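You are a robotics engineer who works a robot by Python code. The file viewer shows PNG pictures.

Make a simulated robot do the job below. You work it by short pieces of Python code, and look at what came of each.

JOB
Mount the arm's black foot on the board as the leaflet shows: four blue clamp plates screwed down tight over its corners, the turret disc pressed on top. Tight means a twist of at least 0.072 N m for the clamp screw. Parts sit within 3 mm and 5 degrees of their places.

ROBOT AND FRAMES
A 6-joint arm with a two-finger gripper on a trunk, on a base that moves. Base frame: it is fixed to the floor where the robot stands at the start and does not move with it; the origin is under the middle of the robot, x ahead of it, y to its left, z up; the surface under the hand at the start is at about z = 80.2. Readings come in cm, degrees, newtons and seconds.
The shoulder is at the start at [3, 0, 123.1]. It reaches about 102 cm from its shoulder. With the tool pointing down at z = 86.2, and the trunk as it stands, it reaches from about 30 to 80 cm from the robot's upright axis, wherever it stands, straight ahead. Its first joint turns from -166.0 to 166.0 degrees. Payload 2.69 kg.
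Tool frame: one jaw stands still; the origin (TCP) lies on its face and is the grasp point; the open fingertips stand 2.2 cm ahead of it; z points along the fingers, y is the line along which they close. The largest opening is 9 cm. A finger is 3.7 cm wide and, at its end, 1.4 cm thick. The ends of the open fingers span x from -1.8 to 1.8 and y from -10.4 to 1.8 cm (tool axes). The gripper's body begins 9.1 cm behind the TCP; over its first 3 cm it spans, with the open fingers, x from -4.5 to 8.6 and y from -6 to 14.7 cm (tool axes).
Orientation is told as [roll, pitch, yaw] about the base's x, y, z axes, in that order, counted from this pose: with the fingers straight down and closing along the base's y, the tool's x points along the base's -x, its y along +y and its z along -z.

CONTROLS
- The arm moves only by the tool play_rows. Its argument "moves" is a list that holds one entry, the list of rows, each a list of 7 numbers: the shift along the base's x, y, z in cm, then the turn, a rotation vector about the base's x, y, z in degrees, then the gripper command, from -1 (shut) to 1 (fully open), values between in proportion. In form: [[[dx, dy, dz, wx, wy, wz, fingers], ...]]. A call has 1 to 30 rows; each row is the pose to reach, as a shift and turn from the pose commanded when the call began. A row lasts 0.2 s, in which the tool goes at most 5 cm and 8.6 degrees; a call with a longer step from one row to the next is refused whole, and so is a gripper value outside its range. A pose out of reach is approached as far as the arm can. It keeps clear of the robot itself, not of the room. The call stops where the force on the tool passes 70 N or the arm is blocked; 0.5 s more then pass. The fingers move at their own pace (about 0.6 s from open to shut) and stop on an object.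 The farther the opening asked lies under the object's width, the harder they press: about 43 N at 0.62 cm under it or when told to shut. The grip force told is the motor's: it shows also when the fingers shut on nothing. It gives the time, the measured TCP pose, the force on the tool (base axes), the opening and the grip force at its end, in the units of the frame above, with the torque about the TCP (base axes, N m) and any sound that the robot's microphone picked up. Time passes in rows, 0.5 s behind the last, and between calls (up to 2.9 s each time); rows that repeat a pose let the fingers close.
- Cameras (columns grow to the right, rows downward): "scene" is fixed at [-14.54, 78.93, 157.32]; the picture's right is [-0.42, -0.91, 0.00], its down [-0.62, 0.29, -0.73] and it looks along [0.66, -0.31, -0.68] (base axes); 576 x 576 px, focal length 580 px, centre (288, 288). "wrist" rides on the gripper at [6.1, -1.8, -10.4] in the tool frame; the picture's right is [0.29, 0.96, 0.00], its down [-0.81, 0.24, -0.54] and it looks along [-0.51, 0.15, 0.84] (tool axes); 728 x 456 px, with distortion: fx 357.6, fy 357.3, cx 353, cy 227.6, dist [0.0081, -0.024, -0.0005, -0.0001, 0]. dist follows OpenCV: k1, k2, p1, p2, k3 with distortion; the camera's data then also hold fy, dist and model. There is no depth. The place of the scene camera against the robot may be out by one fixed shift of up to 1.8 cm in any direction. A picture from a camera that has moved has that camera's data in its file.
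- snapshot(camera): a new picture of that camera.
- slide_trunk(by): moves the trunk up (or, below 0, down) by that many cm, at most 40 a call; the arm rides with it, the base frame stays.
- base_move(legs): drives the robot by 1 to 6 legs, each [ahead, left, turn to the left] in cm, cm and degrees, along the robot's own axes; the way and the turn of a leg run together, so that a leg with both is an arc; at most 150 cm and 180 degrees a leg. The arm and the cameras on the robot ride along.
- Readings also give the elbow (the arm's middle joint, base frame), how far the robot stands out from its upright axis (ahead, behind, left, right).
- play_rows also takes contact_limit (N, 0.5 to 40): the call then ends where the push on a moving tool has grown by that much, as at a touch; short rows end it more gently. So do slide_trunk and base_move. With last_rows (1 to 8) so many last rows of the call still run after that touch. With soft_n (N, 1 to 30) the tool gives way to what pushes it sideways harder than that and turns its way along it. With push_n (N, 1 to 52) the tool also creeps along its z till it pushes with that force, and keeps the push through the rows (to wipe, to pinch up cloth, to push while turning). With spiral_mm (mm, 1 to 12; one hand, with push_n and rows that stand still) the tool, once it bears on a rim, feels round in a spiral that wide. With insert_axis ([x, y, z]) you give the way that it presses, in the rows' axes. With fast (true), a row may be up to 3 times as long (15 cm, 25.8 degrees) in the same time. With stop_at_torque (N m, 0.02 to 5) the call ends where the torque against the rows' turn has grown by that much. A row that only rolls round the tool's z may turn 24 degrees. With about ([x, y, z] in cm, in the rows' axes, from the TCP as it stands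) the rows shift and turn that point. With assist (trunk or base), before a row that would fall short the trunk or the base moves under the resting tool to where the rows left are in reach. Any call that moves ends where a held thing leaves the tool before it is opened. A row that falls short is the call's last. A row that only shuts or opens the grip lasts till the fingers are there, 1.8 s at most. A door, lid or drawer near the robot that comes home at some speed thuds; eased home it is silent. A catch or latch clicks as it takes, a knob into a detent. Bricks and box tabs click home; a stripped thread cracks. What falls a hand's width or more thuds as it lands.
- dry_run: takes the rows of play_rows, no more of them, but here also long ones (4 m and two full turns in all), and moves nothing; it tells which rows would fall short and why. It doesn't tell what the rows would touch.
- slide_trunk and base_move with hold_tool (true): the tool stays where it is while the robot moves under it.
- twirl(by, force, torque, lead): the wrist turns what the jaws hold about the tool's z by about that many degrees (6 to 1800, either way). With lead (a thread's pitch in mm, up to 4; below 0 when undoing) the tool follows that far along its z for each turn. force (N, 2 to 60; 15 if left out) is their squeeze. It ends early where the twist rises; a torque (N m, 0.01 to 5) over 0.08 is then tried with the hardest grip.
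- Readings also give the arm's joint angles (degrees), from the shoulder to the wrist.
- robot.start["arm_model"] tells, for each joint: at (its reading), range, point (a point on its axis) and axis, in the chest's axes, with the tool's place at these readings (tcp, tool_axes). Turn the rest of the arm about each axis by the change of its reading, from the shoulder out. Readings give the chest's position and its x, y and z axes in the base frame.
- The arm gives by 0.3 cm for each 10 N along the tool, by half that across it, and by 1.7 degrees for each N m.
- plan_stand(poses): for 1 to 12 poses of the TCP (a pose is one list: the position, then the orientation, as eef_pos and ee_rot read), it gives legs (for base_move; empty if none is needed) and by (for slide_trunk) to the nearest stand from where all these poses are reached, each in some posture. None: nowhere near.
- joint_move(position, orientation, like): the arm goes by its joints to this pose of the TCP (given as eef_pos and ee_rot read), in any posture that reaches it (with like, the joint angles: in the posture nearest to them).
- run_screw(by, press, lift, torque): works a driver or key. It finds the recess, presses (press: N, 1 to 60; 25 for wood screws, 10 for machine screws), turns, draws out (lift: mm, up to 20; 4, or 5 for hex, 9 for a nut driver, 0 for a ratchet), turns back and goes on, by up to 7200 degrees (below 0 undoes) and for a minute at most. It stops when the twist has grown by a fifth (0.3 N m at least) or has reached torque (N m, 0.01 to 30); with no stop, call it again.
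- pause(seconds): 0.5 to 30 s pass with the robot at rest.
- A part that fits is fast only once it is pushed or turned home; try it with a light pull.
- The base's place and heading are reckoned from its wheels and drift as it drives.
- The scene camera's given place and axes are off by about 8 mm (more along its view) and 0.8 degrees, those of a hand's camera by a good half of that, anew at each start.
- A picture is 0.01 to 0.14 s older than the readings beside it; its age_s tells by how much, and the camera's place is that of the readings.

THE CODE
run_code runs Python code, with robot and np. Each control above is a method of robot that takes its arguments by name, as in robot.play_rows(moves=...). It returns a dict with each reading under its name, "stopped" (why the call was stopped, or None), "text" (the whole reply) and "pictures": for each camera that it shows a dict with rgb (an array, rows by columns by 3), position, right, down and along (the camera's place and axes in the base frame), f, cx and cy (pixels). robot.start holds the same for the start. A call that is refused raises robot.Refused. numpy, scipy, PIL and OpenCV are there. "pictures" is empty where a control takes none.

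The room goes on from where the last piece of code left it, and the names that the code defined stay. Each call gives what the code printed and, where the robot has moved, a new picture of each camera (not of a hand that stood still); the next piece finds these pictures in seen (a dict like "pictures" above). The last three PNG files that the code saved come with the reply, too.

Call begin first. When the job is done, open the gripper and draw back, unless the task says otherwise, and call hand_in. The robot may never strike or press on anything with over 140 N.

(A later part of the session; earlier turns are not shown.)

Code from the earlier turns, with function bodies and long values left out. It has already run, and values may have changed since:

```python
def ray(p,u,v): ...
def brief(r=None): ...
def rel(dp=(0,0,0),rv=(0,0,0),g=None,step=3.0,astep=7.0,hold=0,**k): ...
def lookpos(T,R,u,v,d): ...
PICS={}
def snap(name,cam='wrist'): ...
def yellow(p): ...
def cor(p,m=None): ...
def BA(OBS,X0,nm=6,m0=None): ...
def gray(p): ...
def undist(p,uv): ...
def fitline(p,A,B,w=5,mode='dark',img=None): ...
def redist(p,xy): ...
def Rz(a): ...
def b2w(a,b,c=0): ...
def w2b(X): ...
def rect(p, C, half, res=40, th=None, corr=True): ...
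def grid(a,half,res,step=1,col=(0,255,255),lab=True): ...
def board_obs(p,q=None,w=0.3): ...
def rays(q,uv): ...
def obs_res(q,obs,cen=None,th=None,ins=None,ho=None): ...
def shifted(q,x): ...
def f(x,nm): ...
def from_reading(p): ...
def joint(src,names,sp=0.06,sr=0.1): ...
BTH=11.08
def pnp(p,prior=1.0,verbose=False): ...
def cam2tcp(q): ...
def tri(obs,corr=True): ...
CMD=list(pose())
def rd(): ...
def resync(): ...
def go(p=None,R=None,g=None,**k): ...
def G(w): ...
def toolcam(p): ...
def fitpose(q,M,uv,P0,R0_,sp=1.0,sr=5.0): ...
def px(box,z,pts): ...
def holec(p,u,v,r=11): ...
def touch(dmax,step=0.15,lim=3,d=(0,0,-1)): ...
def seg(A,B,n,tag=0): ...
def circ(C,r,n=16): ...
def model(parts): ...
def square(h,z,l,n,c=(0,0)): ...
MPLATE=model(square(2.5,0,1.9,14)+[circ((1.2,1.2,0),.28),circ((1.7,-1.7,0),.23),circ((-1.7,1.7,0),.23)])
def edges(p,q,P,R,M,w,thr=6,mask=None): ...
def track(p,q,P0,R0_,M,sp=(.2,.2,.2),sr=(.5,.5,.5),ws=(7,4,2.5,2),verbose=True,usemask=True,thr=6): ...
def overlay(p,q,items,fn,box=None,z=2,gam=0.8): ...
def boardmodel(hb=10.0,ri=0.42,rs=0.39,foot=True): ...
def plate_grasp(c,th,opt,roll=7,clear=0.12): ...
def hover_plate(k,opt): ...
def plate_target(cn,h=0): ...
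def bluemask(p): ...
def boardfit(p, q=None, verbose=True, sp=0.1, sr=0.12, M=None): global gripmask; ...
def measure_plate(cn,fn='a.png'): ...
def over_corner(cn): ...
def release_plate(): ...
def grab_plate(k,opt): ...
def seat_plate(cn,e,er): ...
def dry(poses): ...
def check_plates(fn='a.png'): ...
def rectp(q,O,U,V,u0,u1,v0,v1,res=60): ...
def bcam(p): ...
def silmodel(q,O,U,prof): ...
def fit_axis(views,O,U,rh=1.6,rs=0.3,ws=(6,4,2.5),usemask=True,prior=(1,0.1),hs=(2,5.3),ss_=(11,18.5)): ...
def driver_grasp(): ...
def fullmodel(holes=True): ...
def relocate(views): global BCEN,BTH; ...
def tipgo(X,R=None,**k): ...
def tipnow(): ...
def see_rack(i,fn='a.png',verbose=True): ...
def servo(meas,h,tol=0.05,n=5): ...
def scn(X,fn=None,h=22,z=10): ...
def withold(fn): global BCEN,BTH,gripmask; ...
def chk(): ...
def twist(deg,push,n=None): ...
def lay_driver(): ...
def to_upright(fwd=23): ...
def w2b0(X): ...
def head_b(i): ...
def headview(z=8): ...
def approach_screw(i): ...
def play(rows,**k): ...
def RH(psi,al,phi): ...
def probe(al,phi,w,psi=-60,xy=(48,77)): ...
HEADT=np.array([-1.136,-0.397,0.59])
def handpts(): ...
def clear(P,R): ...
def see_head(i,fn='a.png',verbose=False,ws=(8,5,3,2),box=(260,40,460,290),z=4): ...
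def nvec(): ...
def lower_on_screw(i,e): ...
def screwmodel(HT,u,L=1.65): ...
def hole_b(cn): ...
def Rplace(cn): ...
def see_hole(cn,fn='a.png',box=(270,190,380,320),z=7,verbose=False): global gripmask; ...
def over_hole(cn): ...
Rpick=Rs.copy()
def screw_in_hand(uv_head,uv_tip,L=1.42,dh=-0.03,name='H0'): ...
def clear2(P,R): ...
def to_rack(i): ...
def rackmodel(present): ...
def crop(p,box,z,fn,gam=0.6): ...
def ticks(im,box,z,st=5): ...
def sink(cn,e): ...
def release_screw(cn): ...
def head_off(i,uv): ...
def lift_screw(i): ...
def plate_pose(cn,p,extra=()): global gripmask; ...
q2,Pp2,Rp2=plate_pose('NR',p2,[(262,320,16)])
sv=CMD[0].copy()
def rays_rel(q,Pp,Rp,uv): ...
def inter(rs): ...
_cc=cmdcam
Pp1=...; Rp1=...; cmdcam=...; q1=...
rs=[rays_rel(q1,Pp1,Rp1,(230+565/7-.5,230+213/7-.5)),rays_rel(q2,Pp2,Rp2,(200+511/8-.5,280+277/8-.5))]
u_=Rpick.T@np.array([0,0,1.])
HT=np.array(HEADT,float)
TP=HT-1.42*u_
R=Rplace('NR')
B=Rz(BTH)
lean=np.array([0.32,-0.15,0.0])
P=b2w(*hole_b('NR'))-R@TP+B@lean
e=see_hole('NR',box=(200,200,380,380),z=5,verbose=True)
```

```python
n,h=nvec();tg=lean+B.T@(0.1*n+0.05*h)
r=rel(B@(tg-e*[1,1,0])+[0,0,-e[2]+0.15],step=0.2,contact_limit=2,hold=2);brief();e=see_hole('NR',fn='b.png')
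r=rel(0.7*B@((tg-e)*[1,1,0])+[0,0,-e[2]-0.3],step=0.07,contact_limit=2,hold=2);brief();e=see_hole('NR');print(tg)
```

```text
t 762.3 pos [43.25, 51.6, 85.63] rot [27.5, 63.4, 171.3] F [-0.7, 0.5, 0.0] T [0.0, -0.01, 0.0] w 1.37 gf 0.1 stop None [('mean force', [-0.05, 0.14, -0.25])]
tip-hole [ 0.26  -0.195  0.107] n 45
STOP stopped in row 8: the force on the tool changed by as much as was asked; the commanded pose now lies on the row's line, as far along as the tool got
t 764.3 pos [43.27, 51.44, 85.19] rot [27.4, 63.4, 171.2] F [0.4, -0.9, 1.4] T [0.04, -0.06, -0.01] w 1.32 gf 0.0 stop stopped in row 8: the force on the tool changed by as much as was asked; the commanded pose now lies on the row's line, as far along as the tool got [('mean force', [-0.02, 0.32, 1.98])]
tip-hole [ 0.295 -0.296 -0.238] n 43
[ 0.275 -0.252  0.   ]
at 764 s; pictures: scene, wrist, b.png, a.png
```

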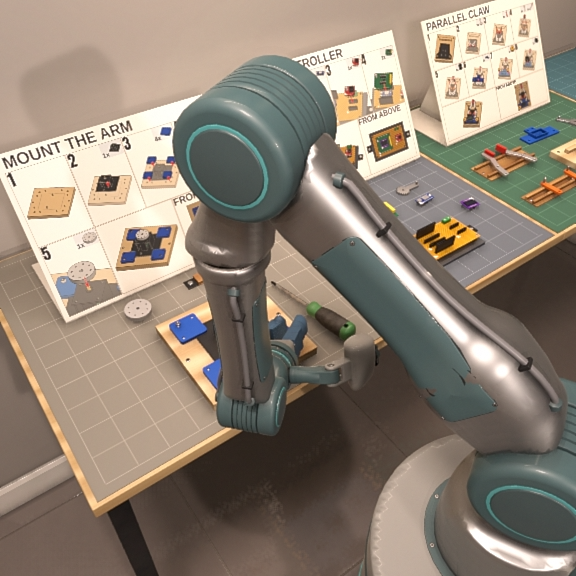

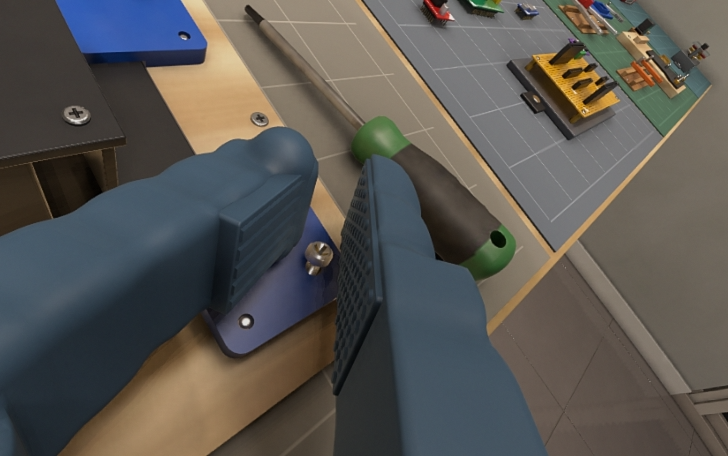

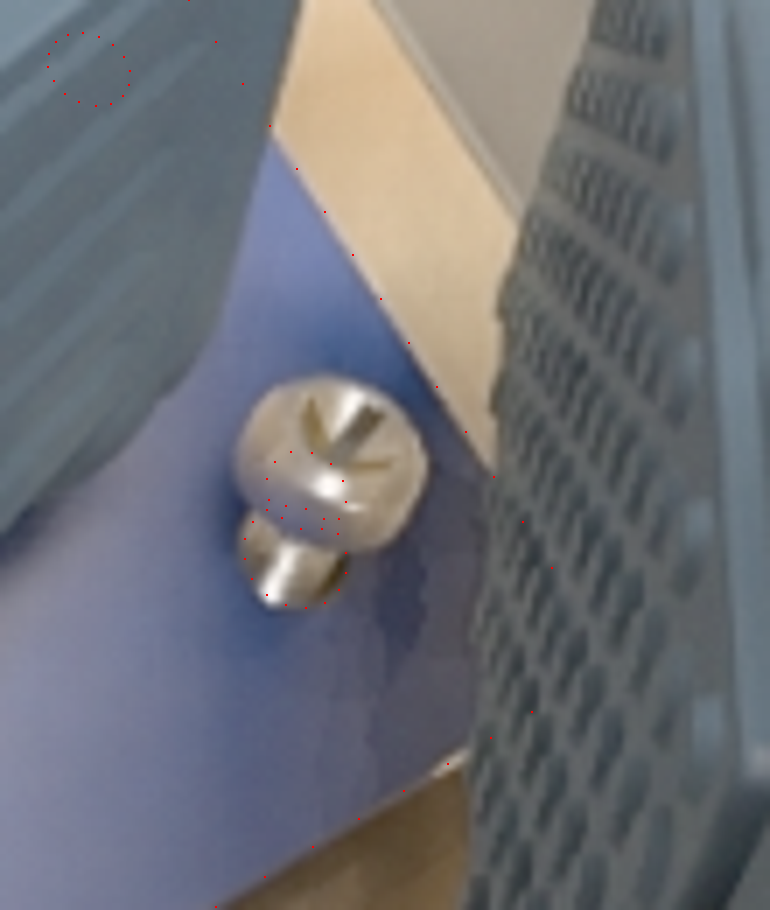

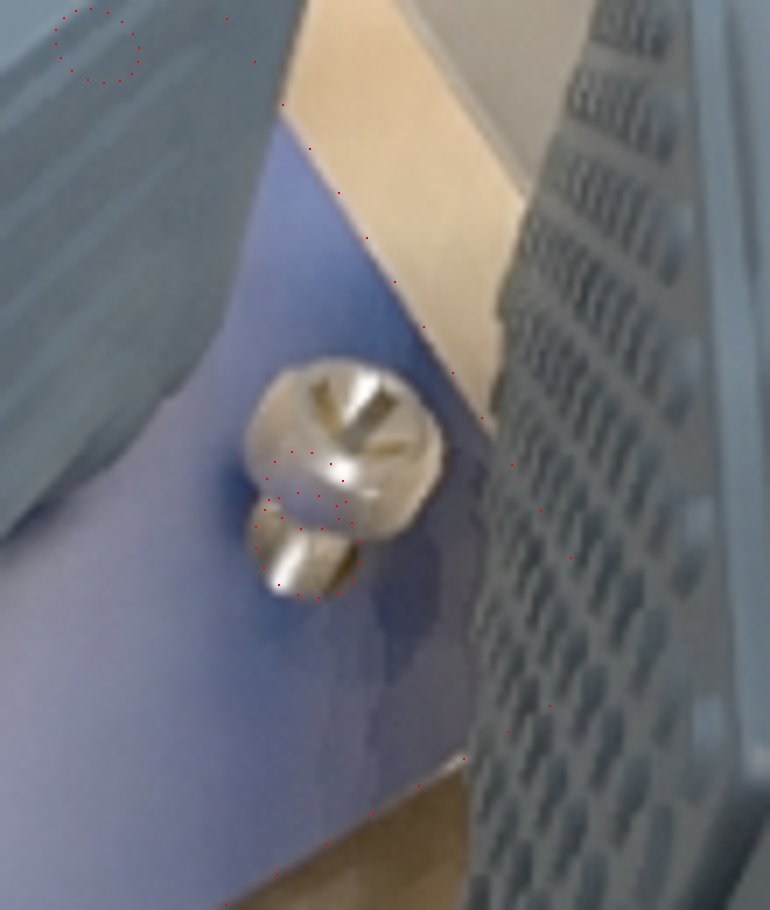

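```python
r=rel(-n*0.08+[0,0,-0.08],g=G(1.0),hold=4);brief();e=see_hole('NR',fn='b.png')
r=rel([0,0,-0.03],g=G(0.83),hold=5);brief();e=see_hole('NR')
```

```text
t 765.4 pos [43.36, 51.54, 85.18] rot [27.5, 63.4, 171.3] F [1.0, 0.2, 0.0] T [0.01, 0.0, 0.0] w 1.05 gf 0.1 stop None [('mean force', [-0.02, 0.14, 0.24])]
tip-hole [ 0.419 -0.178 -0.219] n 43
t 766.8 pos [43.36, 51.54, 85.16] rot [27.7, 63.3, 171.6] F [0.2, 0.6, 1.4] T [0.01, -0.03, -0.02] w 0.76 gf 0.1 stop None [('mean force', [0.56, 0.11, 2.3])]
tip-hole [ 0.416 -0.173 -0.289] n 38
at 767 s; pictures: scene, wrist, b.png, a.png
```

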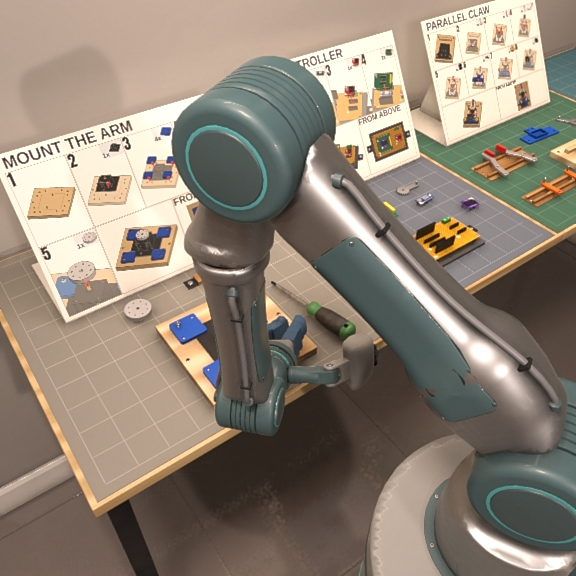

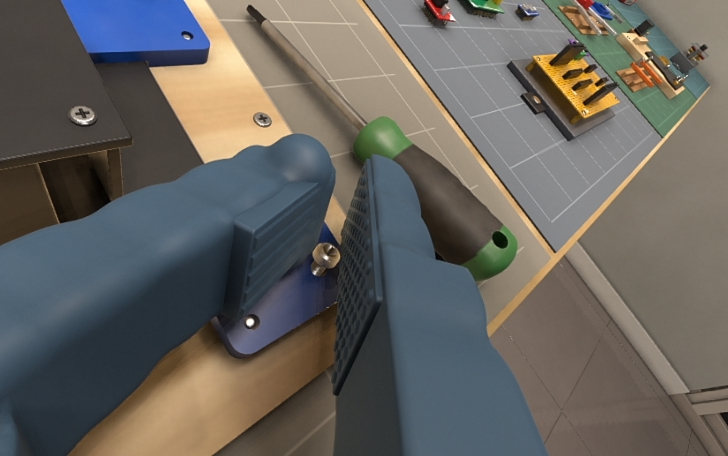

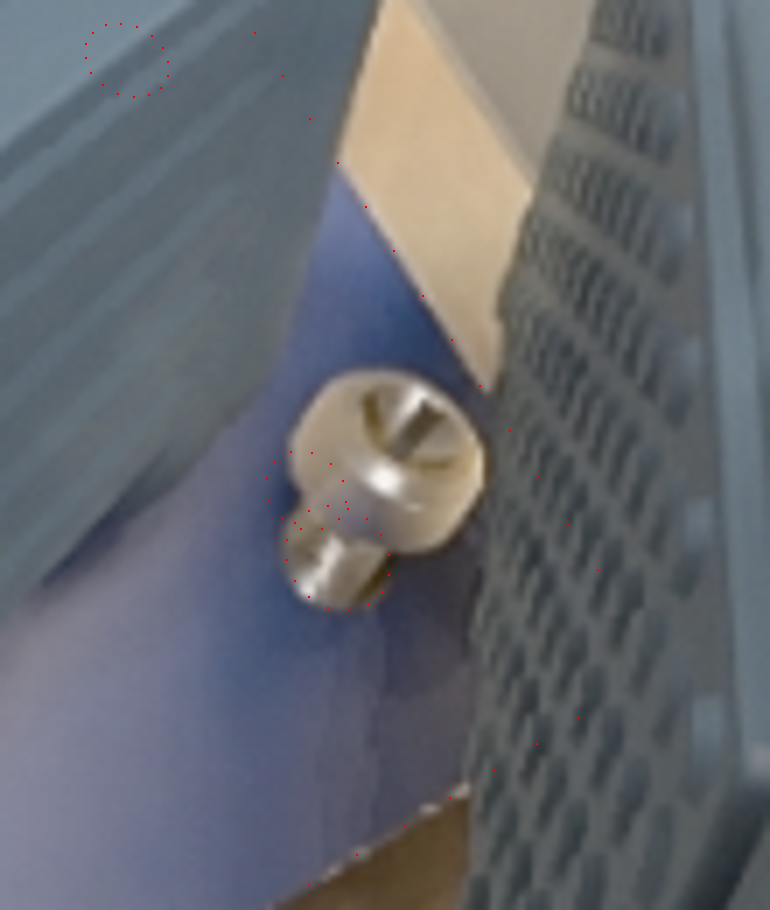

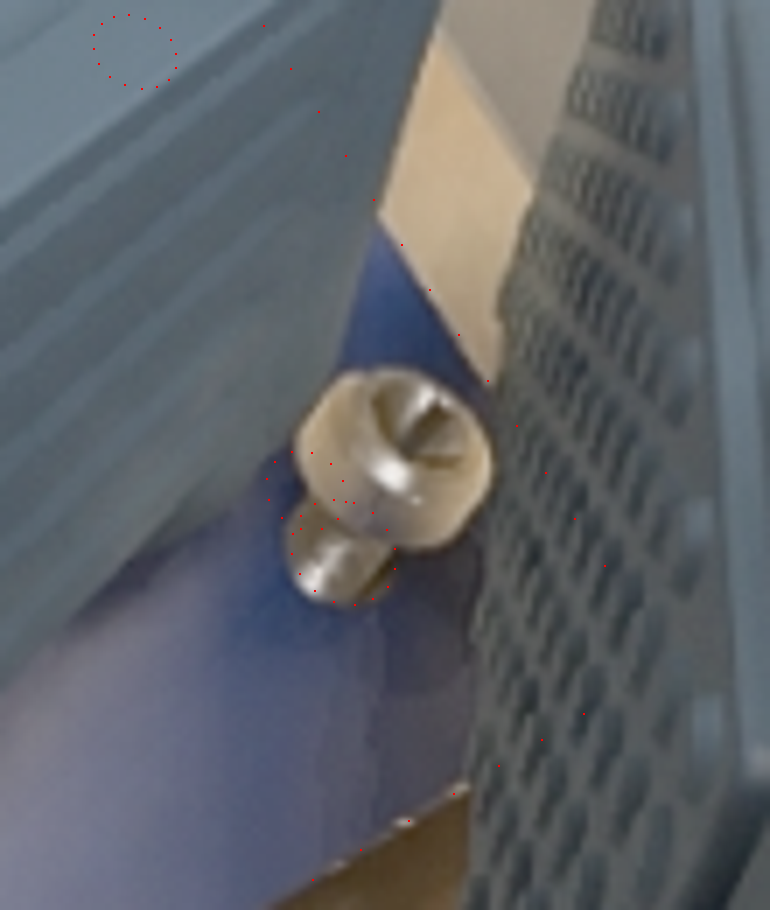

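```python
r=rel([0,0,0.12],g=G(1.25),hold=3);brief();e=see_hole('NR',fn='b.png')
r=rel(-n*0.2,step=0.03,contact_limit=2,hold=2);brief();e=see_hole('NR')
```

```text
t 767.8 pos [43.32, 51.54, 85.29] rot [27.8, 63.3, 171.7] F [0.2, -0.7, 0.5] T [0.0, 0.0, -0.02] w 1.27 gf 0.0 stop None [('mean force', [-0.11, -0.27, 0.99])]
tip-hole [ 0.33  -0.276 -0.207] n 45
t 769.9 pos [43.4, 51.58, 85.2] rot [27.8, 63.3, 171.7] F [0.0, -0.1, 1.1] T [0.01, -0.01, 0.0] w 1.27 gf 0.0 stop None [('mean force', [-0.19, -0.36, 0.61])]
tip-hole [ 0.411 -0.204 -0.177] n 47
at 770 s; pictures: scene, wrist, b.png, a.png
```

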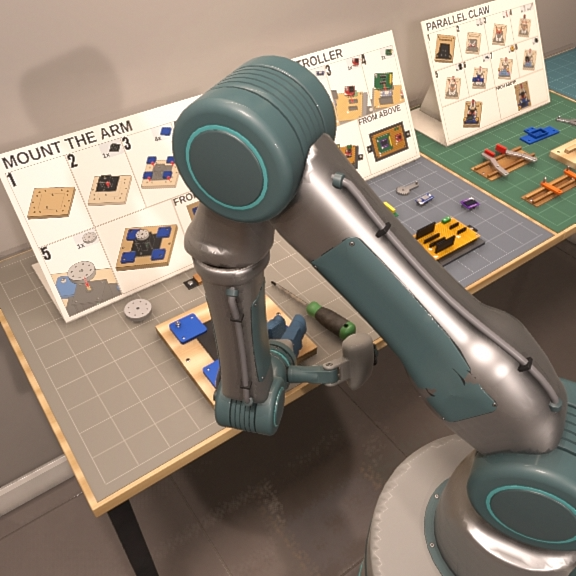

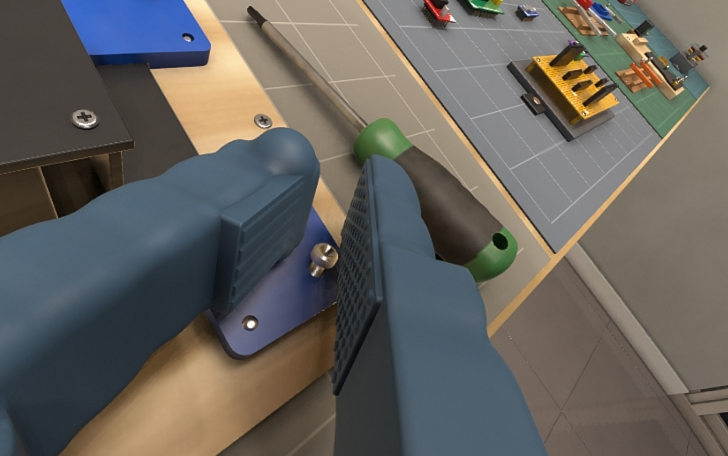

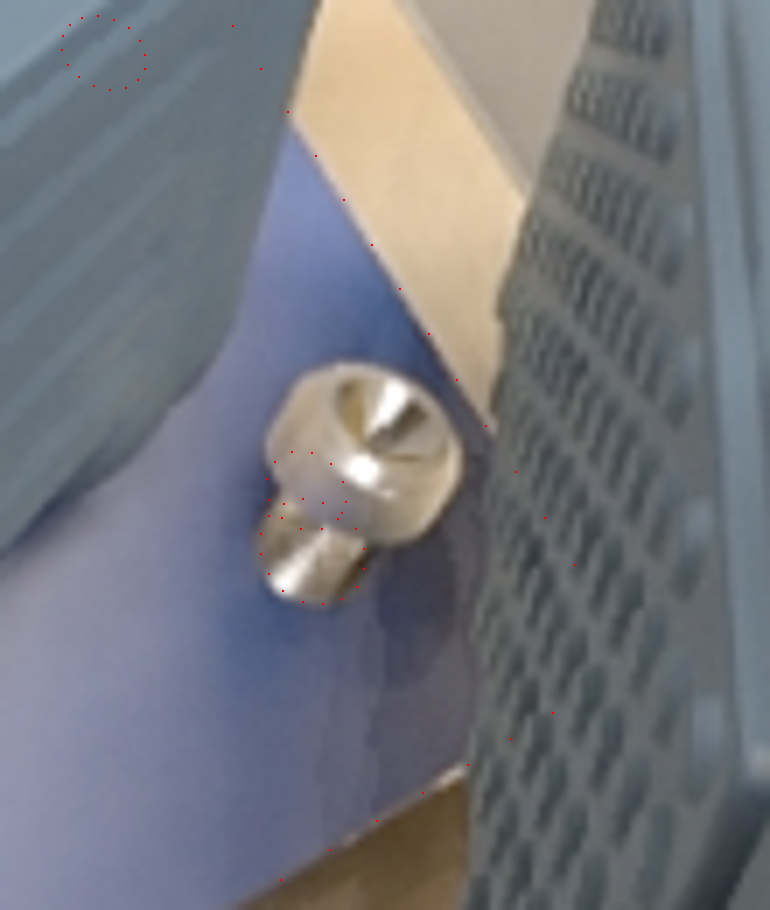

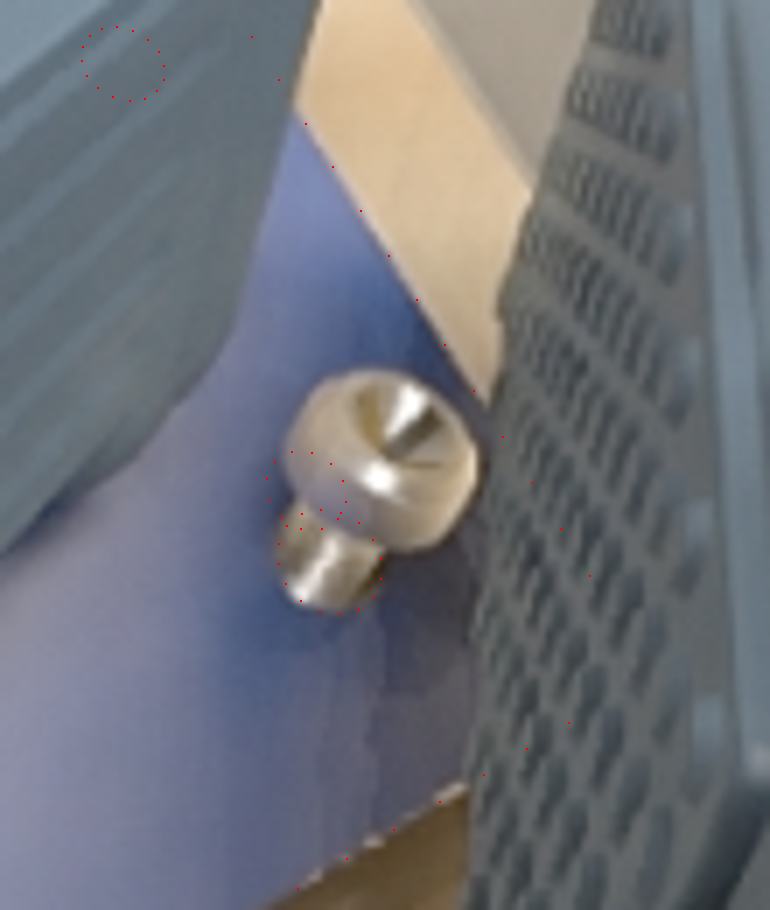

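```python
r=rel(n*0.15+[0,0,0.2],step=0.08);r=rel([0,0,1.5],step=0.3,hold=1);r=rel([0,0,7],g=G(1.35),step=1.5,hold=1)
p=snap('o3');crop(p,(200,270,320,390),6,'c.png',gam=0.8)
e=to_rack(3);e=see_head(3,fn='a.png',box=(220,200,370,350),z=6,verbose=True)
```

```text
leaflet 1.7 tower 3.3 board+plates 2.3 disc 4.0 driver 7.5 mat 1.5 FR 4.6 FL 2.0 NR 10.5
t 781.8 pos [68.08, 51.34, 85.39] rot [27.8, 63.5, 151.4] F [0.6, 0.3, 0.1] T [-0.07, -0.01, -0.04] w 1.27 gf 0.1 stop None []
[-14.3, 57.7, 0.0, 87.3, -80.8, 67.7, -50.9]
hand-screw [0.072 0.09  1.966]
track n 75 med 0.14 d [-0.038  0.033  0.053 -0.026 -0.004  0.129] sig [0.003 0.008 0.021 0.129 0.149 0.072]
hand-screw [0.071 0.091 1.968]
at 782 s; pictures: scene, wrist, c.png, a.png
```

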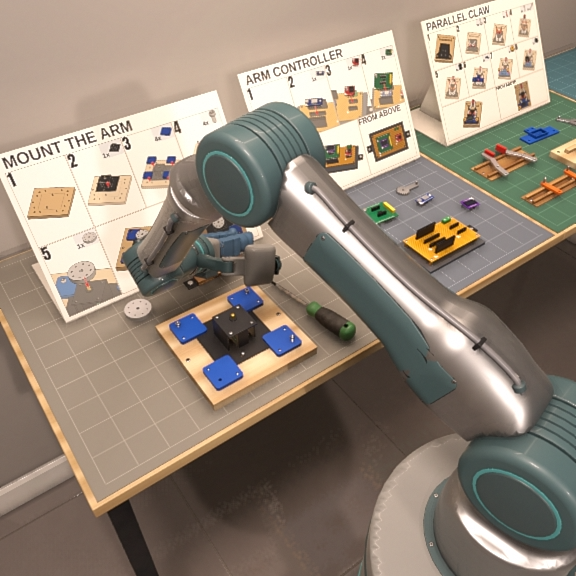

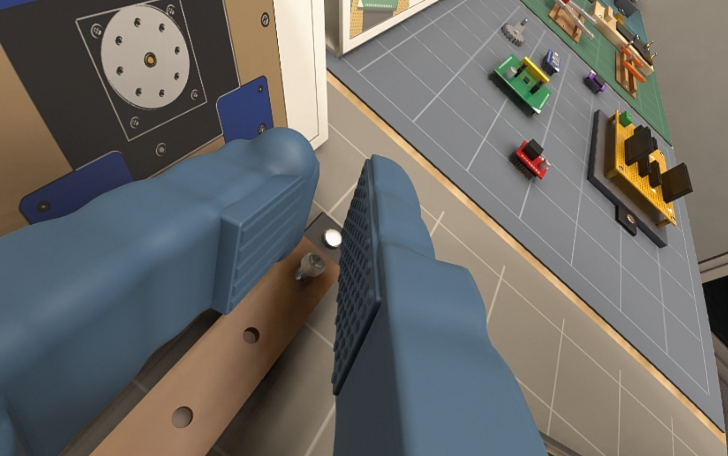

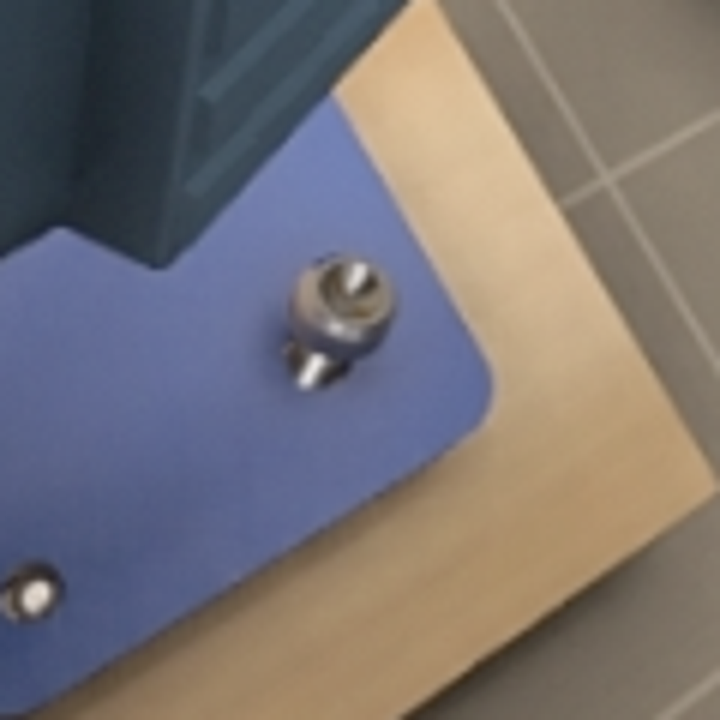

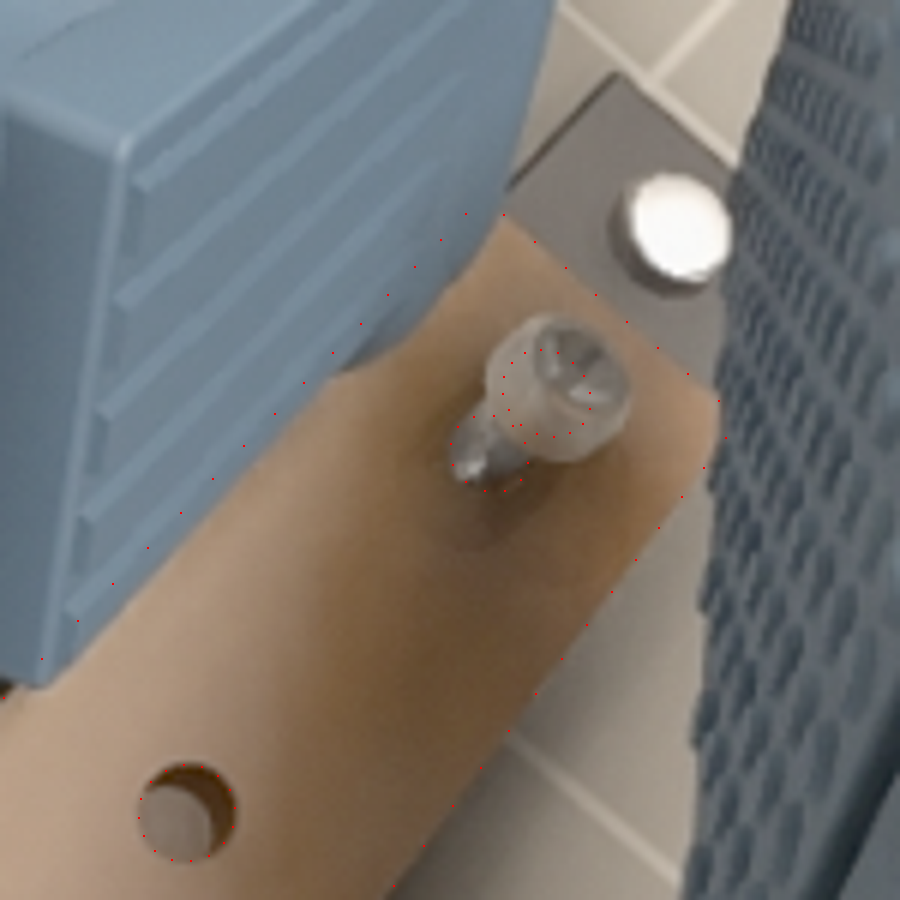

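```python
n,h=nvec();X=head_off(3,(315.3,260.3));B=Rz(BTH)
tg=X*[1,1,0]+n*0.12+h*0.05
r=rel(tg-B@e+[0,0,0.6],step=0.2,contact_limit=3,hold=1);e=see_head(3,fn='b.png',box=(280,190,380,290),z=8)
print('along pad normal %.2f heading %.2f'%(n@B@e,h@B@e))
```

```text
track n 75 med 0.14 d [-0.038  0.033  0.053 -0.026 -0.004  0.129] sig [0.003 0.008 0.021 0.129 0.149 0.072]
head off: n 0.12 h 0.28 z -0.03
hand-screw [-0.094 -0.542  0.577]
along pad normal 0.27 heading 0.48
at 784 s; pictures: scene, wrist, b.png
```

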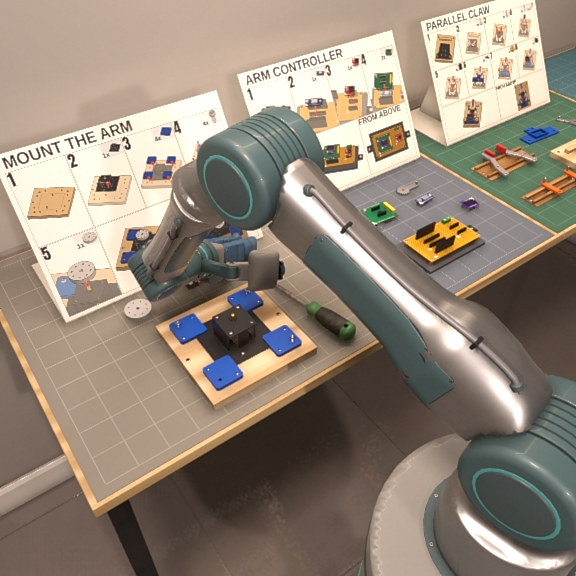

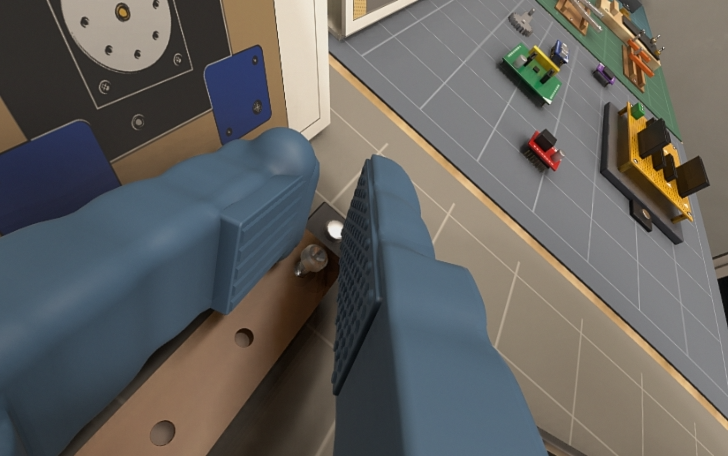

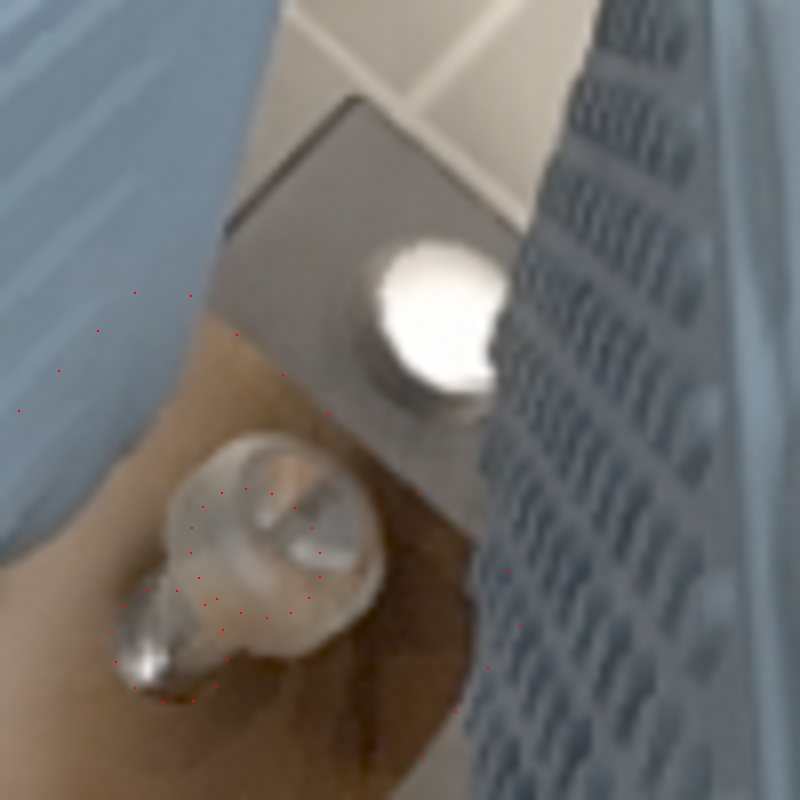

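```python
X=head_off(3,(317,253.5))
tg=X*[1,1,0]+n*0.07+h*0.06
r=rel(0.8*(tg-B@(e*[1,1,0]))+[0,0,0.22-e[2]],step=0.1,contact_limit=3,hold=2);e=see_head(3,fn='b.png',box=(280,190,380,290),z=8)
print('along pad normal %.2f heading %.2f'%(n@B@e,h@B@e))
r=rel(0.7*(tg-B@(e*[1,1,0]))+[0,0,0.03-e[2]],step=0.07,hold=2);brief();e=see_head(3,fn='a.png',box=(280,190,380,290),z=8)
print('along pad normal %.2f heading %.2f'%(n@B@e,h@B@e))
```

```text
track n 72 med 0.23 d [-0.013  0.088  0.115 -0.069 -0.005  0.139] sig [0.002 0.006 0.017 0.128 0.149 0.076]
head off: n 0.13 h 0.29 z -0.04
hand-screw [-0.083 -0.397  0.262]
along pad normal 0.21 heading 0.35
t 786.4 pos [67.95, 50.78, 83.49] rot [27.7, 63.4, 151.3] F [-0.7, -0.8, 1.5] T [-0.02, -0.02, -0.01] w 1.27 gf 0.0 stop None [('mean force', [0.18, -0.87, 0.8])]
hand-screw [-0.062 -0.335  0.079]
along pad normal 0.17 heading 0.29
at 786 s; pictures: scene, wrist, b.png, a.png
```

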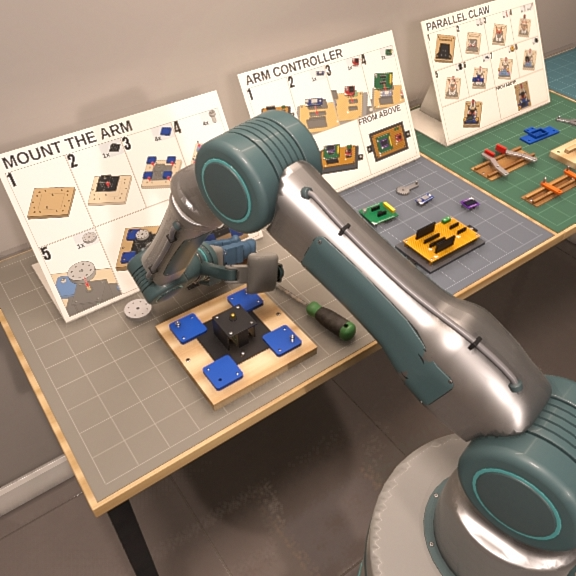

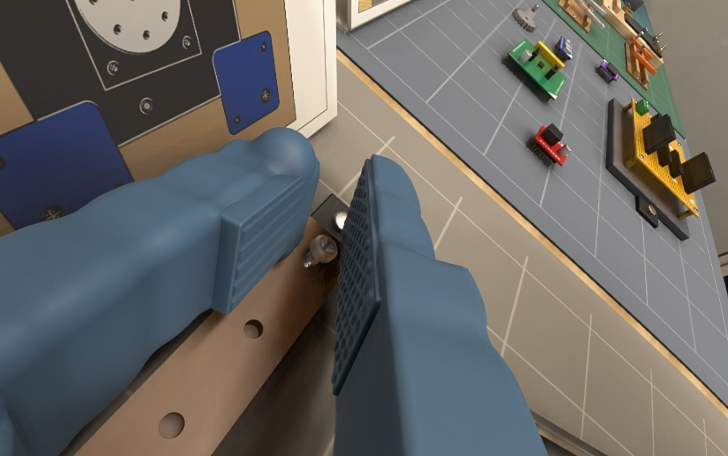

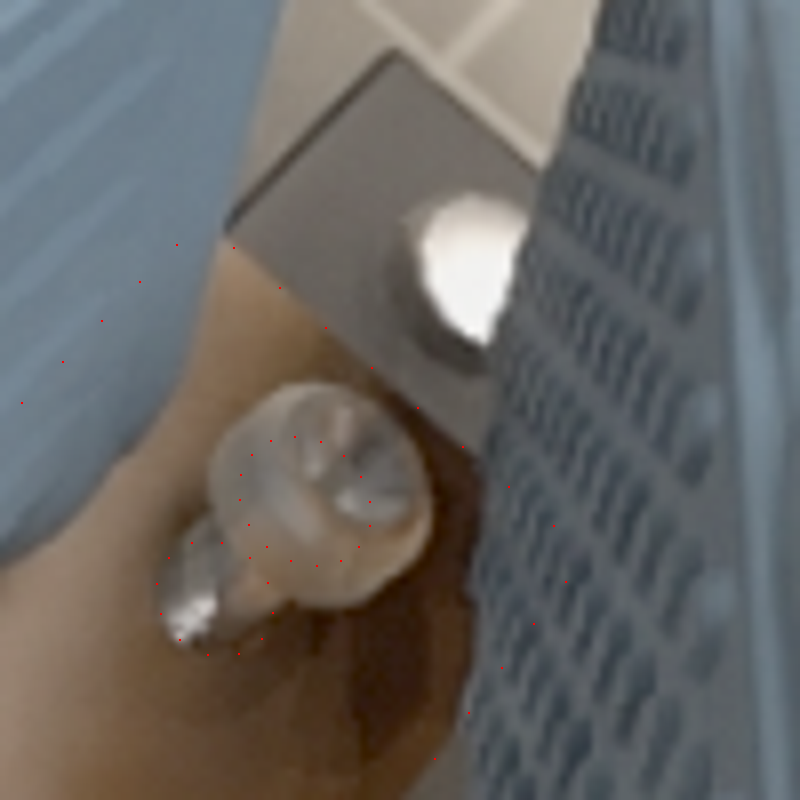

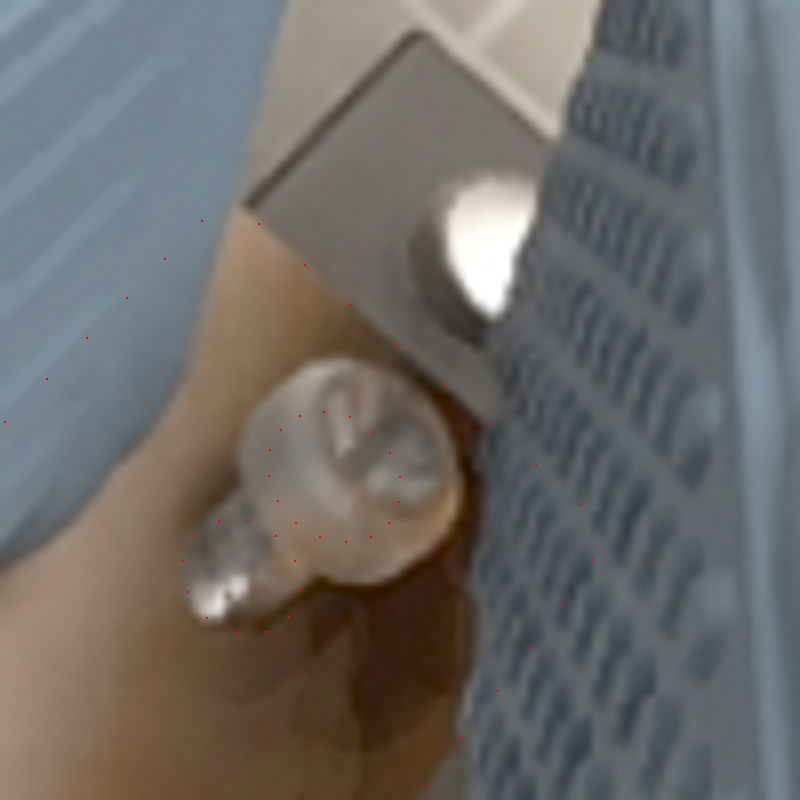

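```python
r=rel(h*0.04-n*0.04,g=G(0.85),hold=5);brief();e=see_head(3,fn='c.png',box=(280,190,380,290),z=8)
print('along pad normal %.2f heading %.2f'%(n@B@e,h@B@e))
if r['grip_force']>0.5:
    r=rel(0.55*(h*0.04-B@(e*[1,1,0])),step=0.04,hold=2);brief();e=see_head(3,fn='b.png',box=(280,190,380,290),z=8)
    print('along pad normal %.2f heading %.2f'%(n@B@e,h@B@e))
    r=rel(0.8*(h*0.04-B@(e*[1,1,0])),step=0.04,hold=2);brief();e=see_head(3,fn='a.png',box=(280,190,380,290),z=8)
    print('along pad normal %.2f heading %.2f'%(n@B@e,h@B@e))
```

```text
t 788.0 pos [67.99, 50.79, 83.48] rot [27.8, 63.5, 151.3] F [0.6, 0.9, 0.9] T [0.0, -0.02, 0.03] w 0.83 gf 3.5 stop None [('mean force', [-0.11, 0.31, 0.75])]
hand-screw [-0.026 -0.342  0.059]
along pad normal 0.14 heading 0.31
t 789.5 pos [68.09, 50.94, 83.49] rot [27.9, 63.5, 151.3] F [-0.5, -0.5, 0.8] T [-0.04, -0.03, -0.01] w 0.83 gf 3.6 stop None [('mean force', [-0.02, -0.02, 1.56])]
hand-screw [-0.01  -0.227  0.058]
along pad normal 0.09 heading 0.21
t 790.8 pos [68.08, 51.06, 83.43] rot [27.8, 63.5, 151.3] F [0.2, 0.1, 0.2] T [0.02, 0.01, -0.03] w 0.83 gf 3.3 stop None [('mean force', [0.37, -0.08, 1.0])]
hand-screw [-0.033 -0.127  0.026]
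along pad normal 0.07 heading 0.11
at 791 s; pictures: scene, wrist, c.png, b.png, a.png
```

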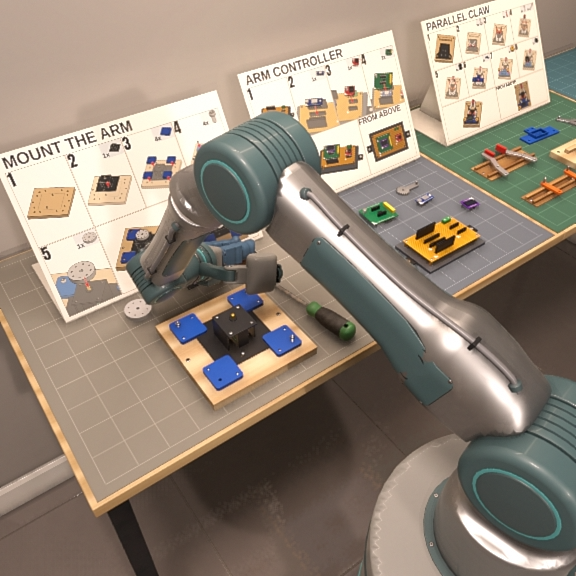

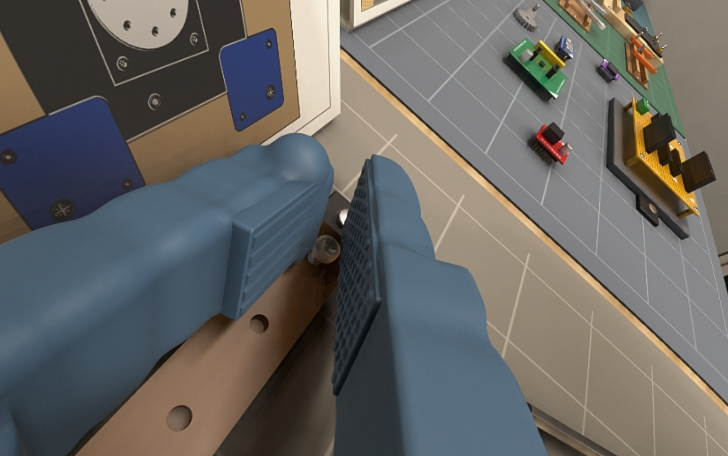

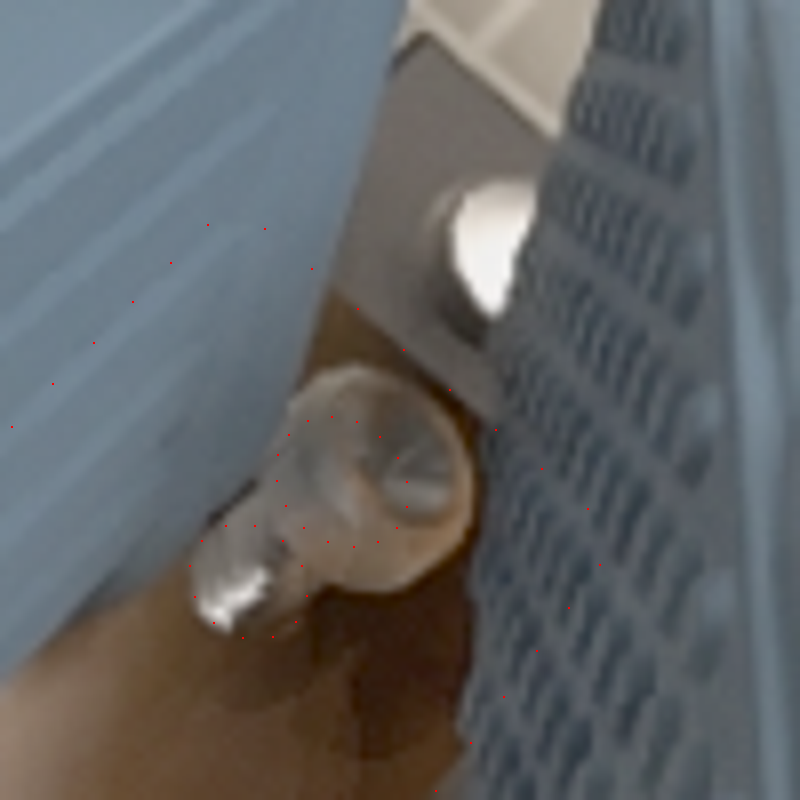

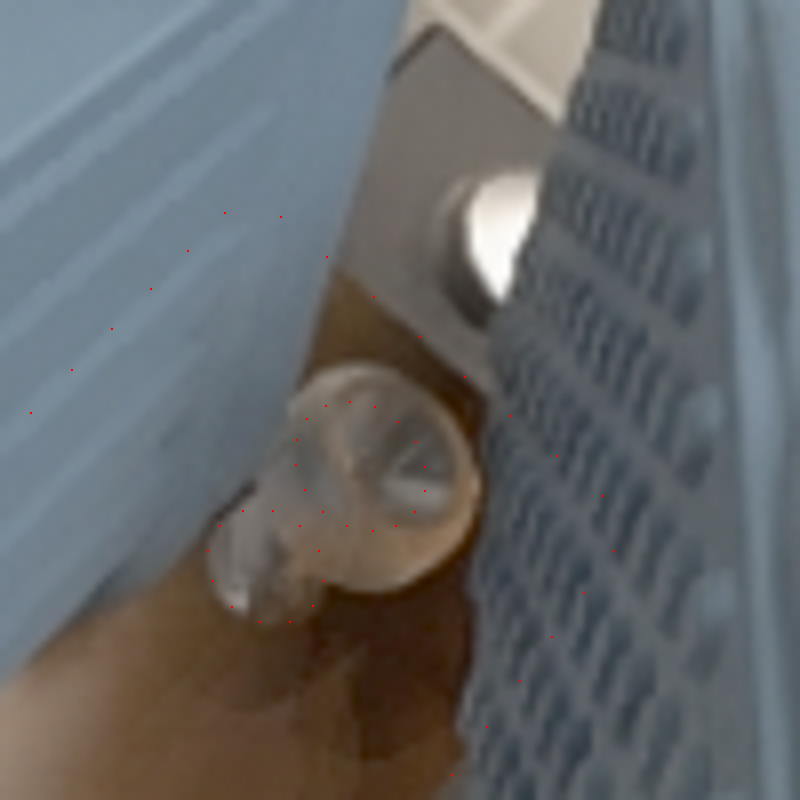

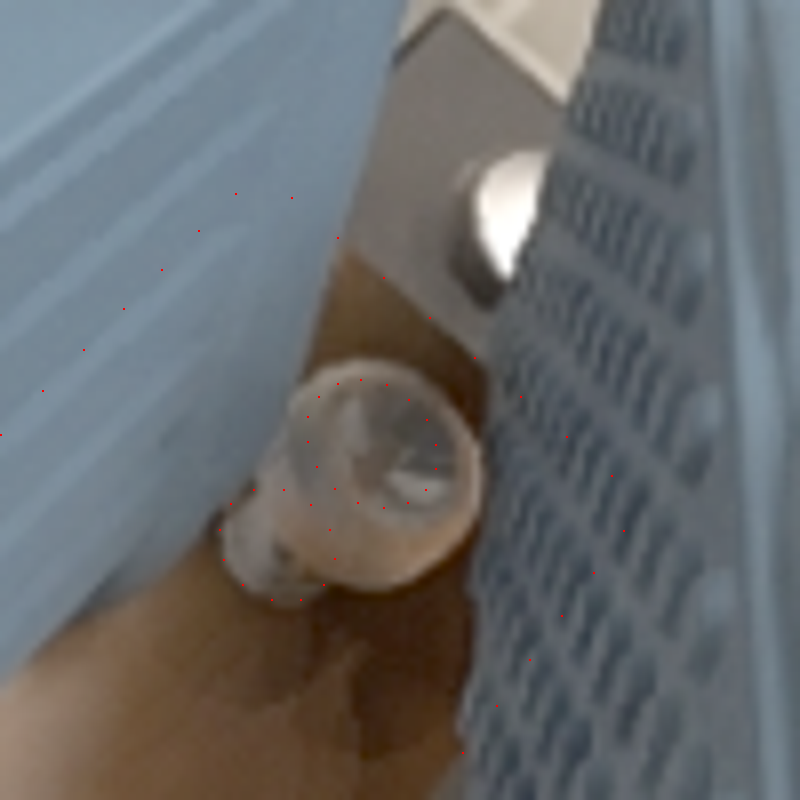

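```python
r=rel(-n*0.08-h*0.03+[0,0,0.02],step=0.04,hold=2);brief();e=see_head(3,fn='c.png',box=(280,190,380,290),z=8)
print('along pad normal %.2f heading %.2f'%(n@B@e,h@B@e))
if abs(h@B@e-0.06)<0.08 and abs(n@B@e)<0.08:
    r=rel([0,0,0],g=G(0.52),hold=4);brief()
    if r['grip_force']>20: lift_screw(3)
```

```text
t 791.9 pos [68.15, 51.07, 83.44] rot [27.9, 63.5, 151.3] F [0.2, -0.1, 0.5] T [0.02, -0.03, 0.0] w 0.83 gf 2.7 stop None [('mean force', [-0.16, 0.26, 0.59])]
hand-screw [ 0.061 -0.077  0.002]
along pad normal -0.03 heading 0.09
t 793.3 pos [68.14, 51.08, 83.47] rot [26.9, 63.4, 150.6] F [0.0, 0.5, 0.6] T [-0.01, -0.01, 0.03] w 0.79 gf 28.4 stop None [('mean force', [0.07, -0.17, 0.07])]
t 794.7 pos [68.1, 51.11, 83.72] rot [26.9, 63.4, 150.6] F [0.9, -0.4, 0.3] T [0.01, -0.04, -0.02] w 0.79 gf 28.2 stop None []
t 796.2 pos [68.26, 51.18, 84.38] rot [26.8, 63.4, 150.5] F [-0.2, 0.3, 0.2] T [0.0, 0.02, -0.04] w 0.79 gf 28.0 stop None []
hand-screw [ 0.138 -0.042  0.975]
t 799.5 pos [68.1, 51.28, 93.82] rot [26.9, 63.2, 150.6] F [-1.0, -1.0, 0.2] T [-0.01, 0.01, 0.0] w 0.79 gf 28.0 stop None [('mean force', [-0.21, -0.22, 0.1])]
at 799 s; pictures: scene, wrist, c.png, b.png, a.png
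```

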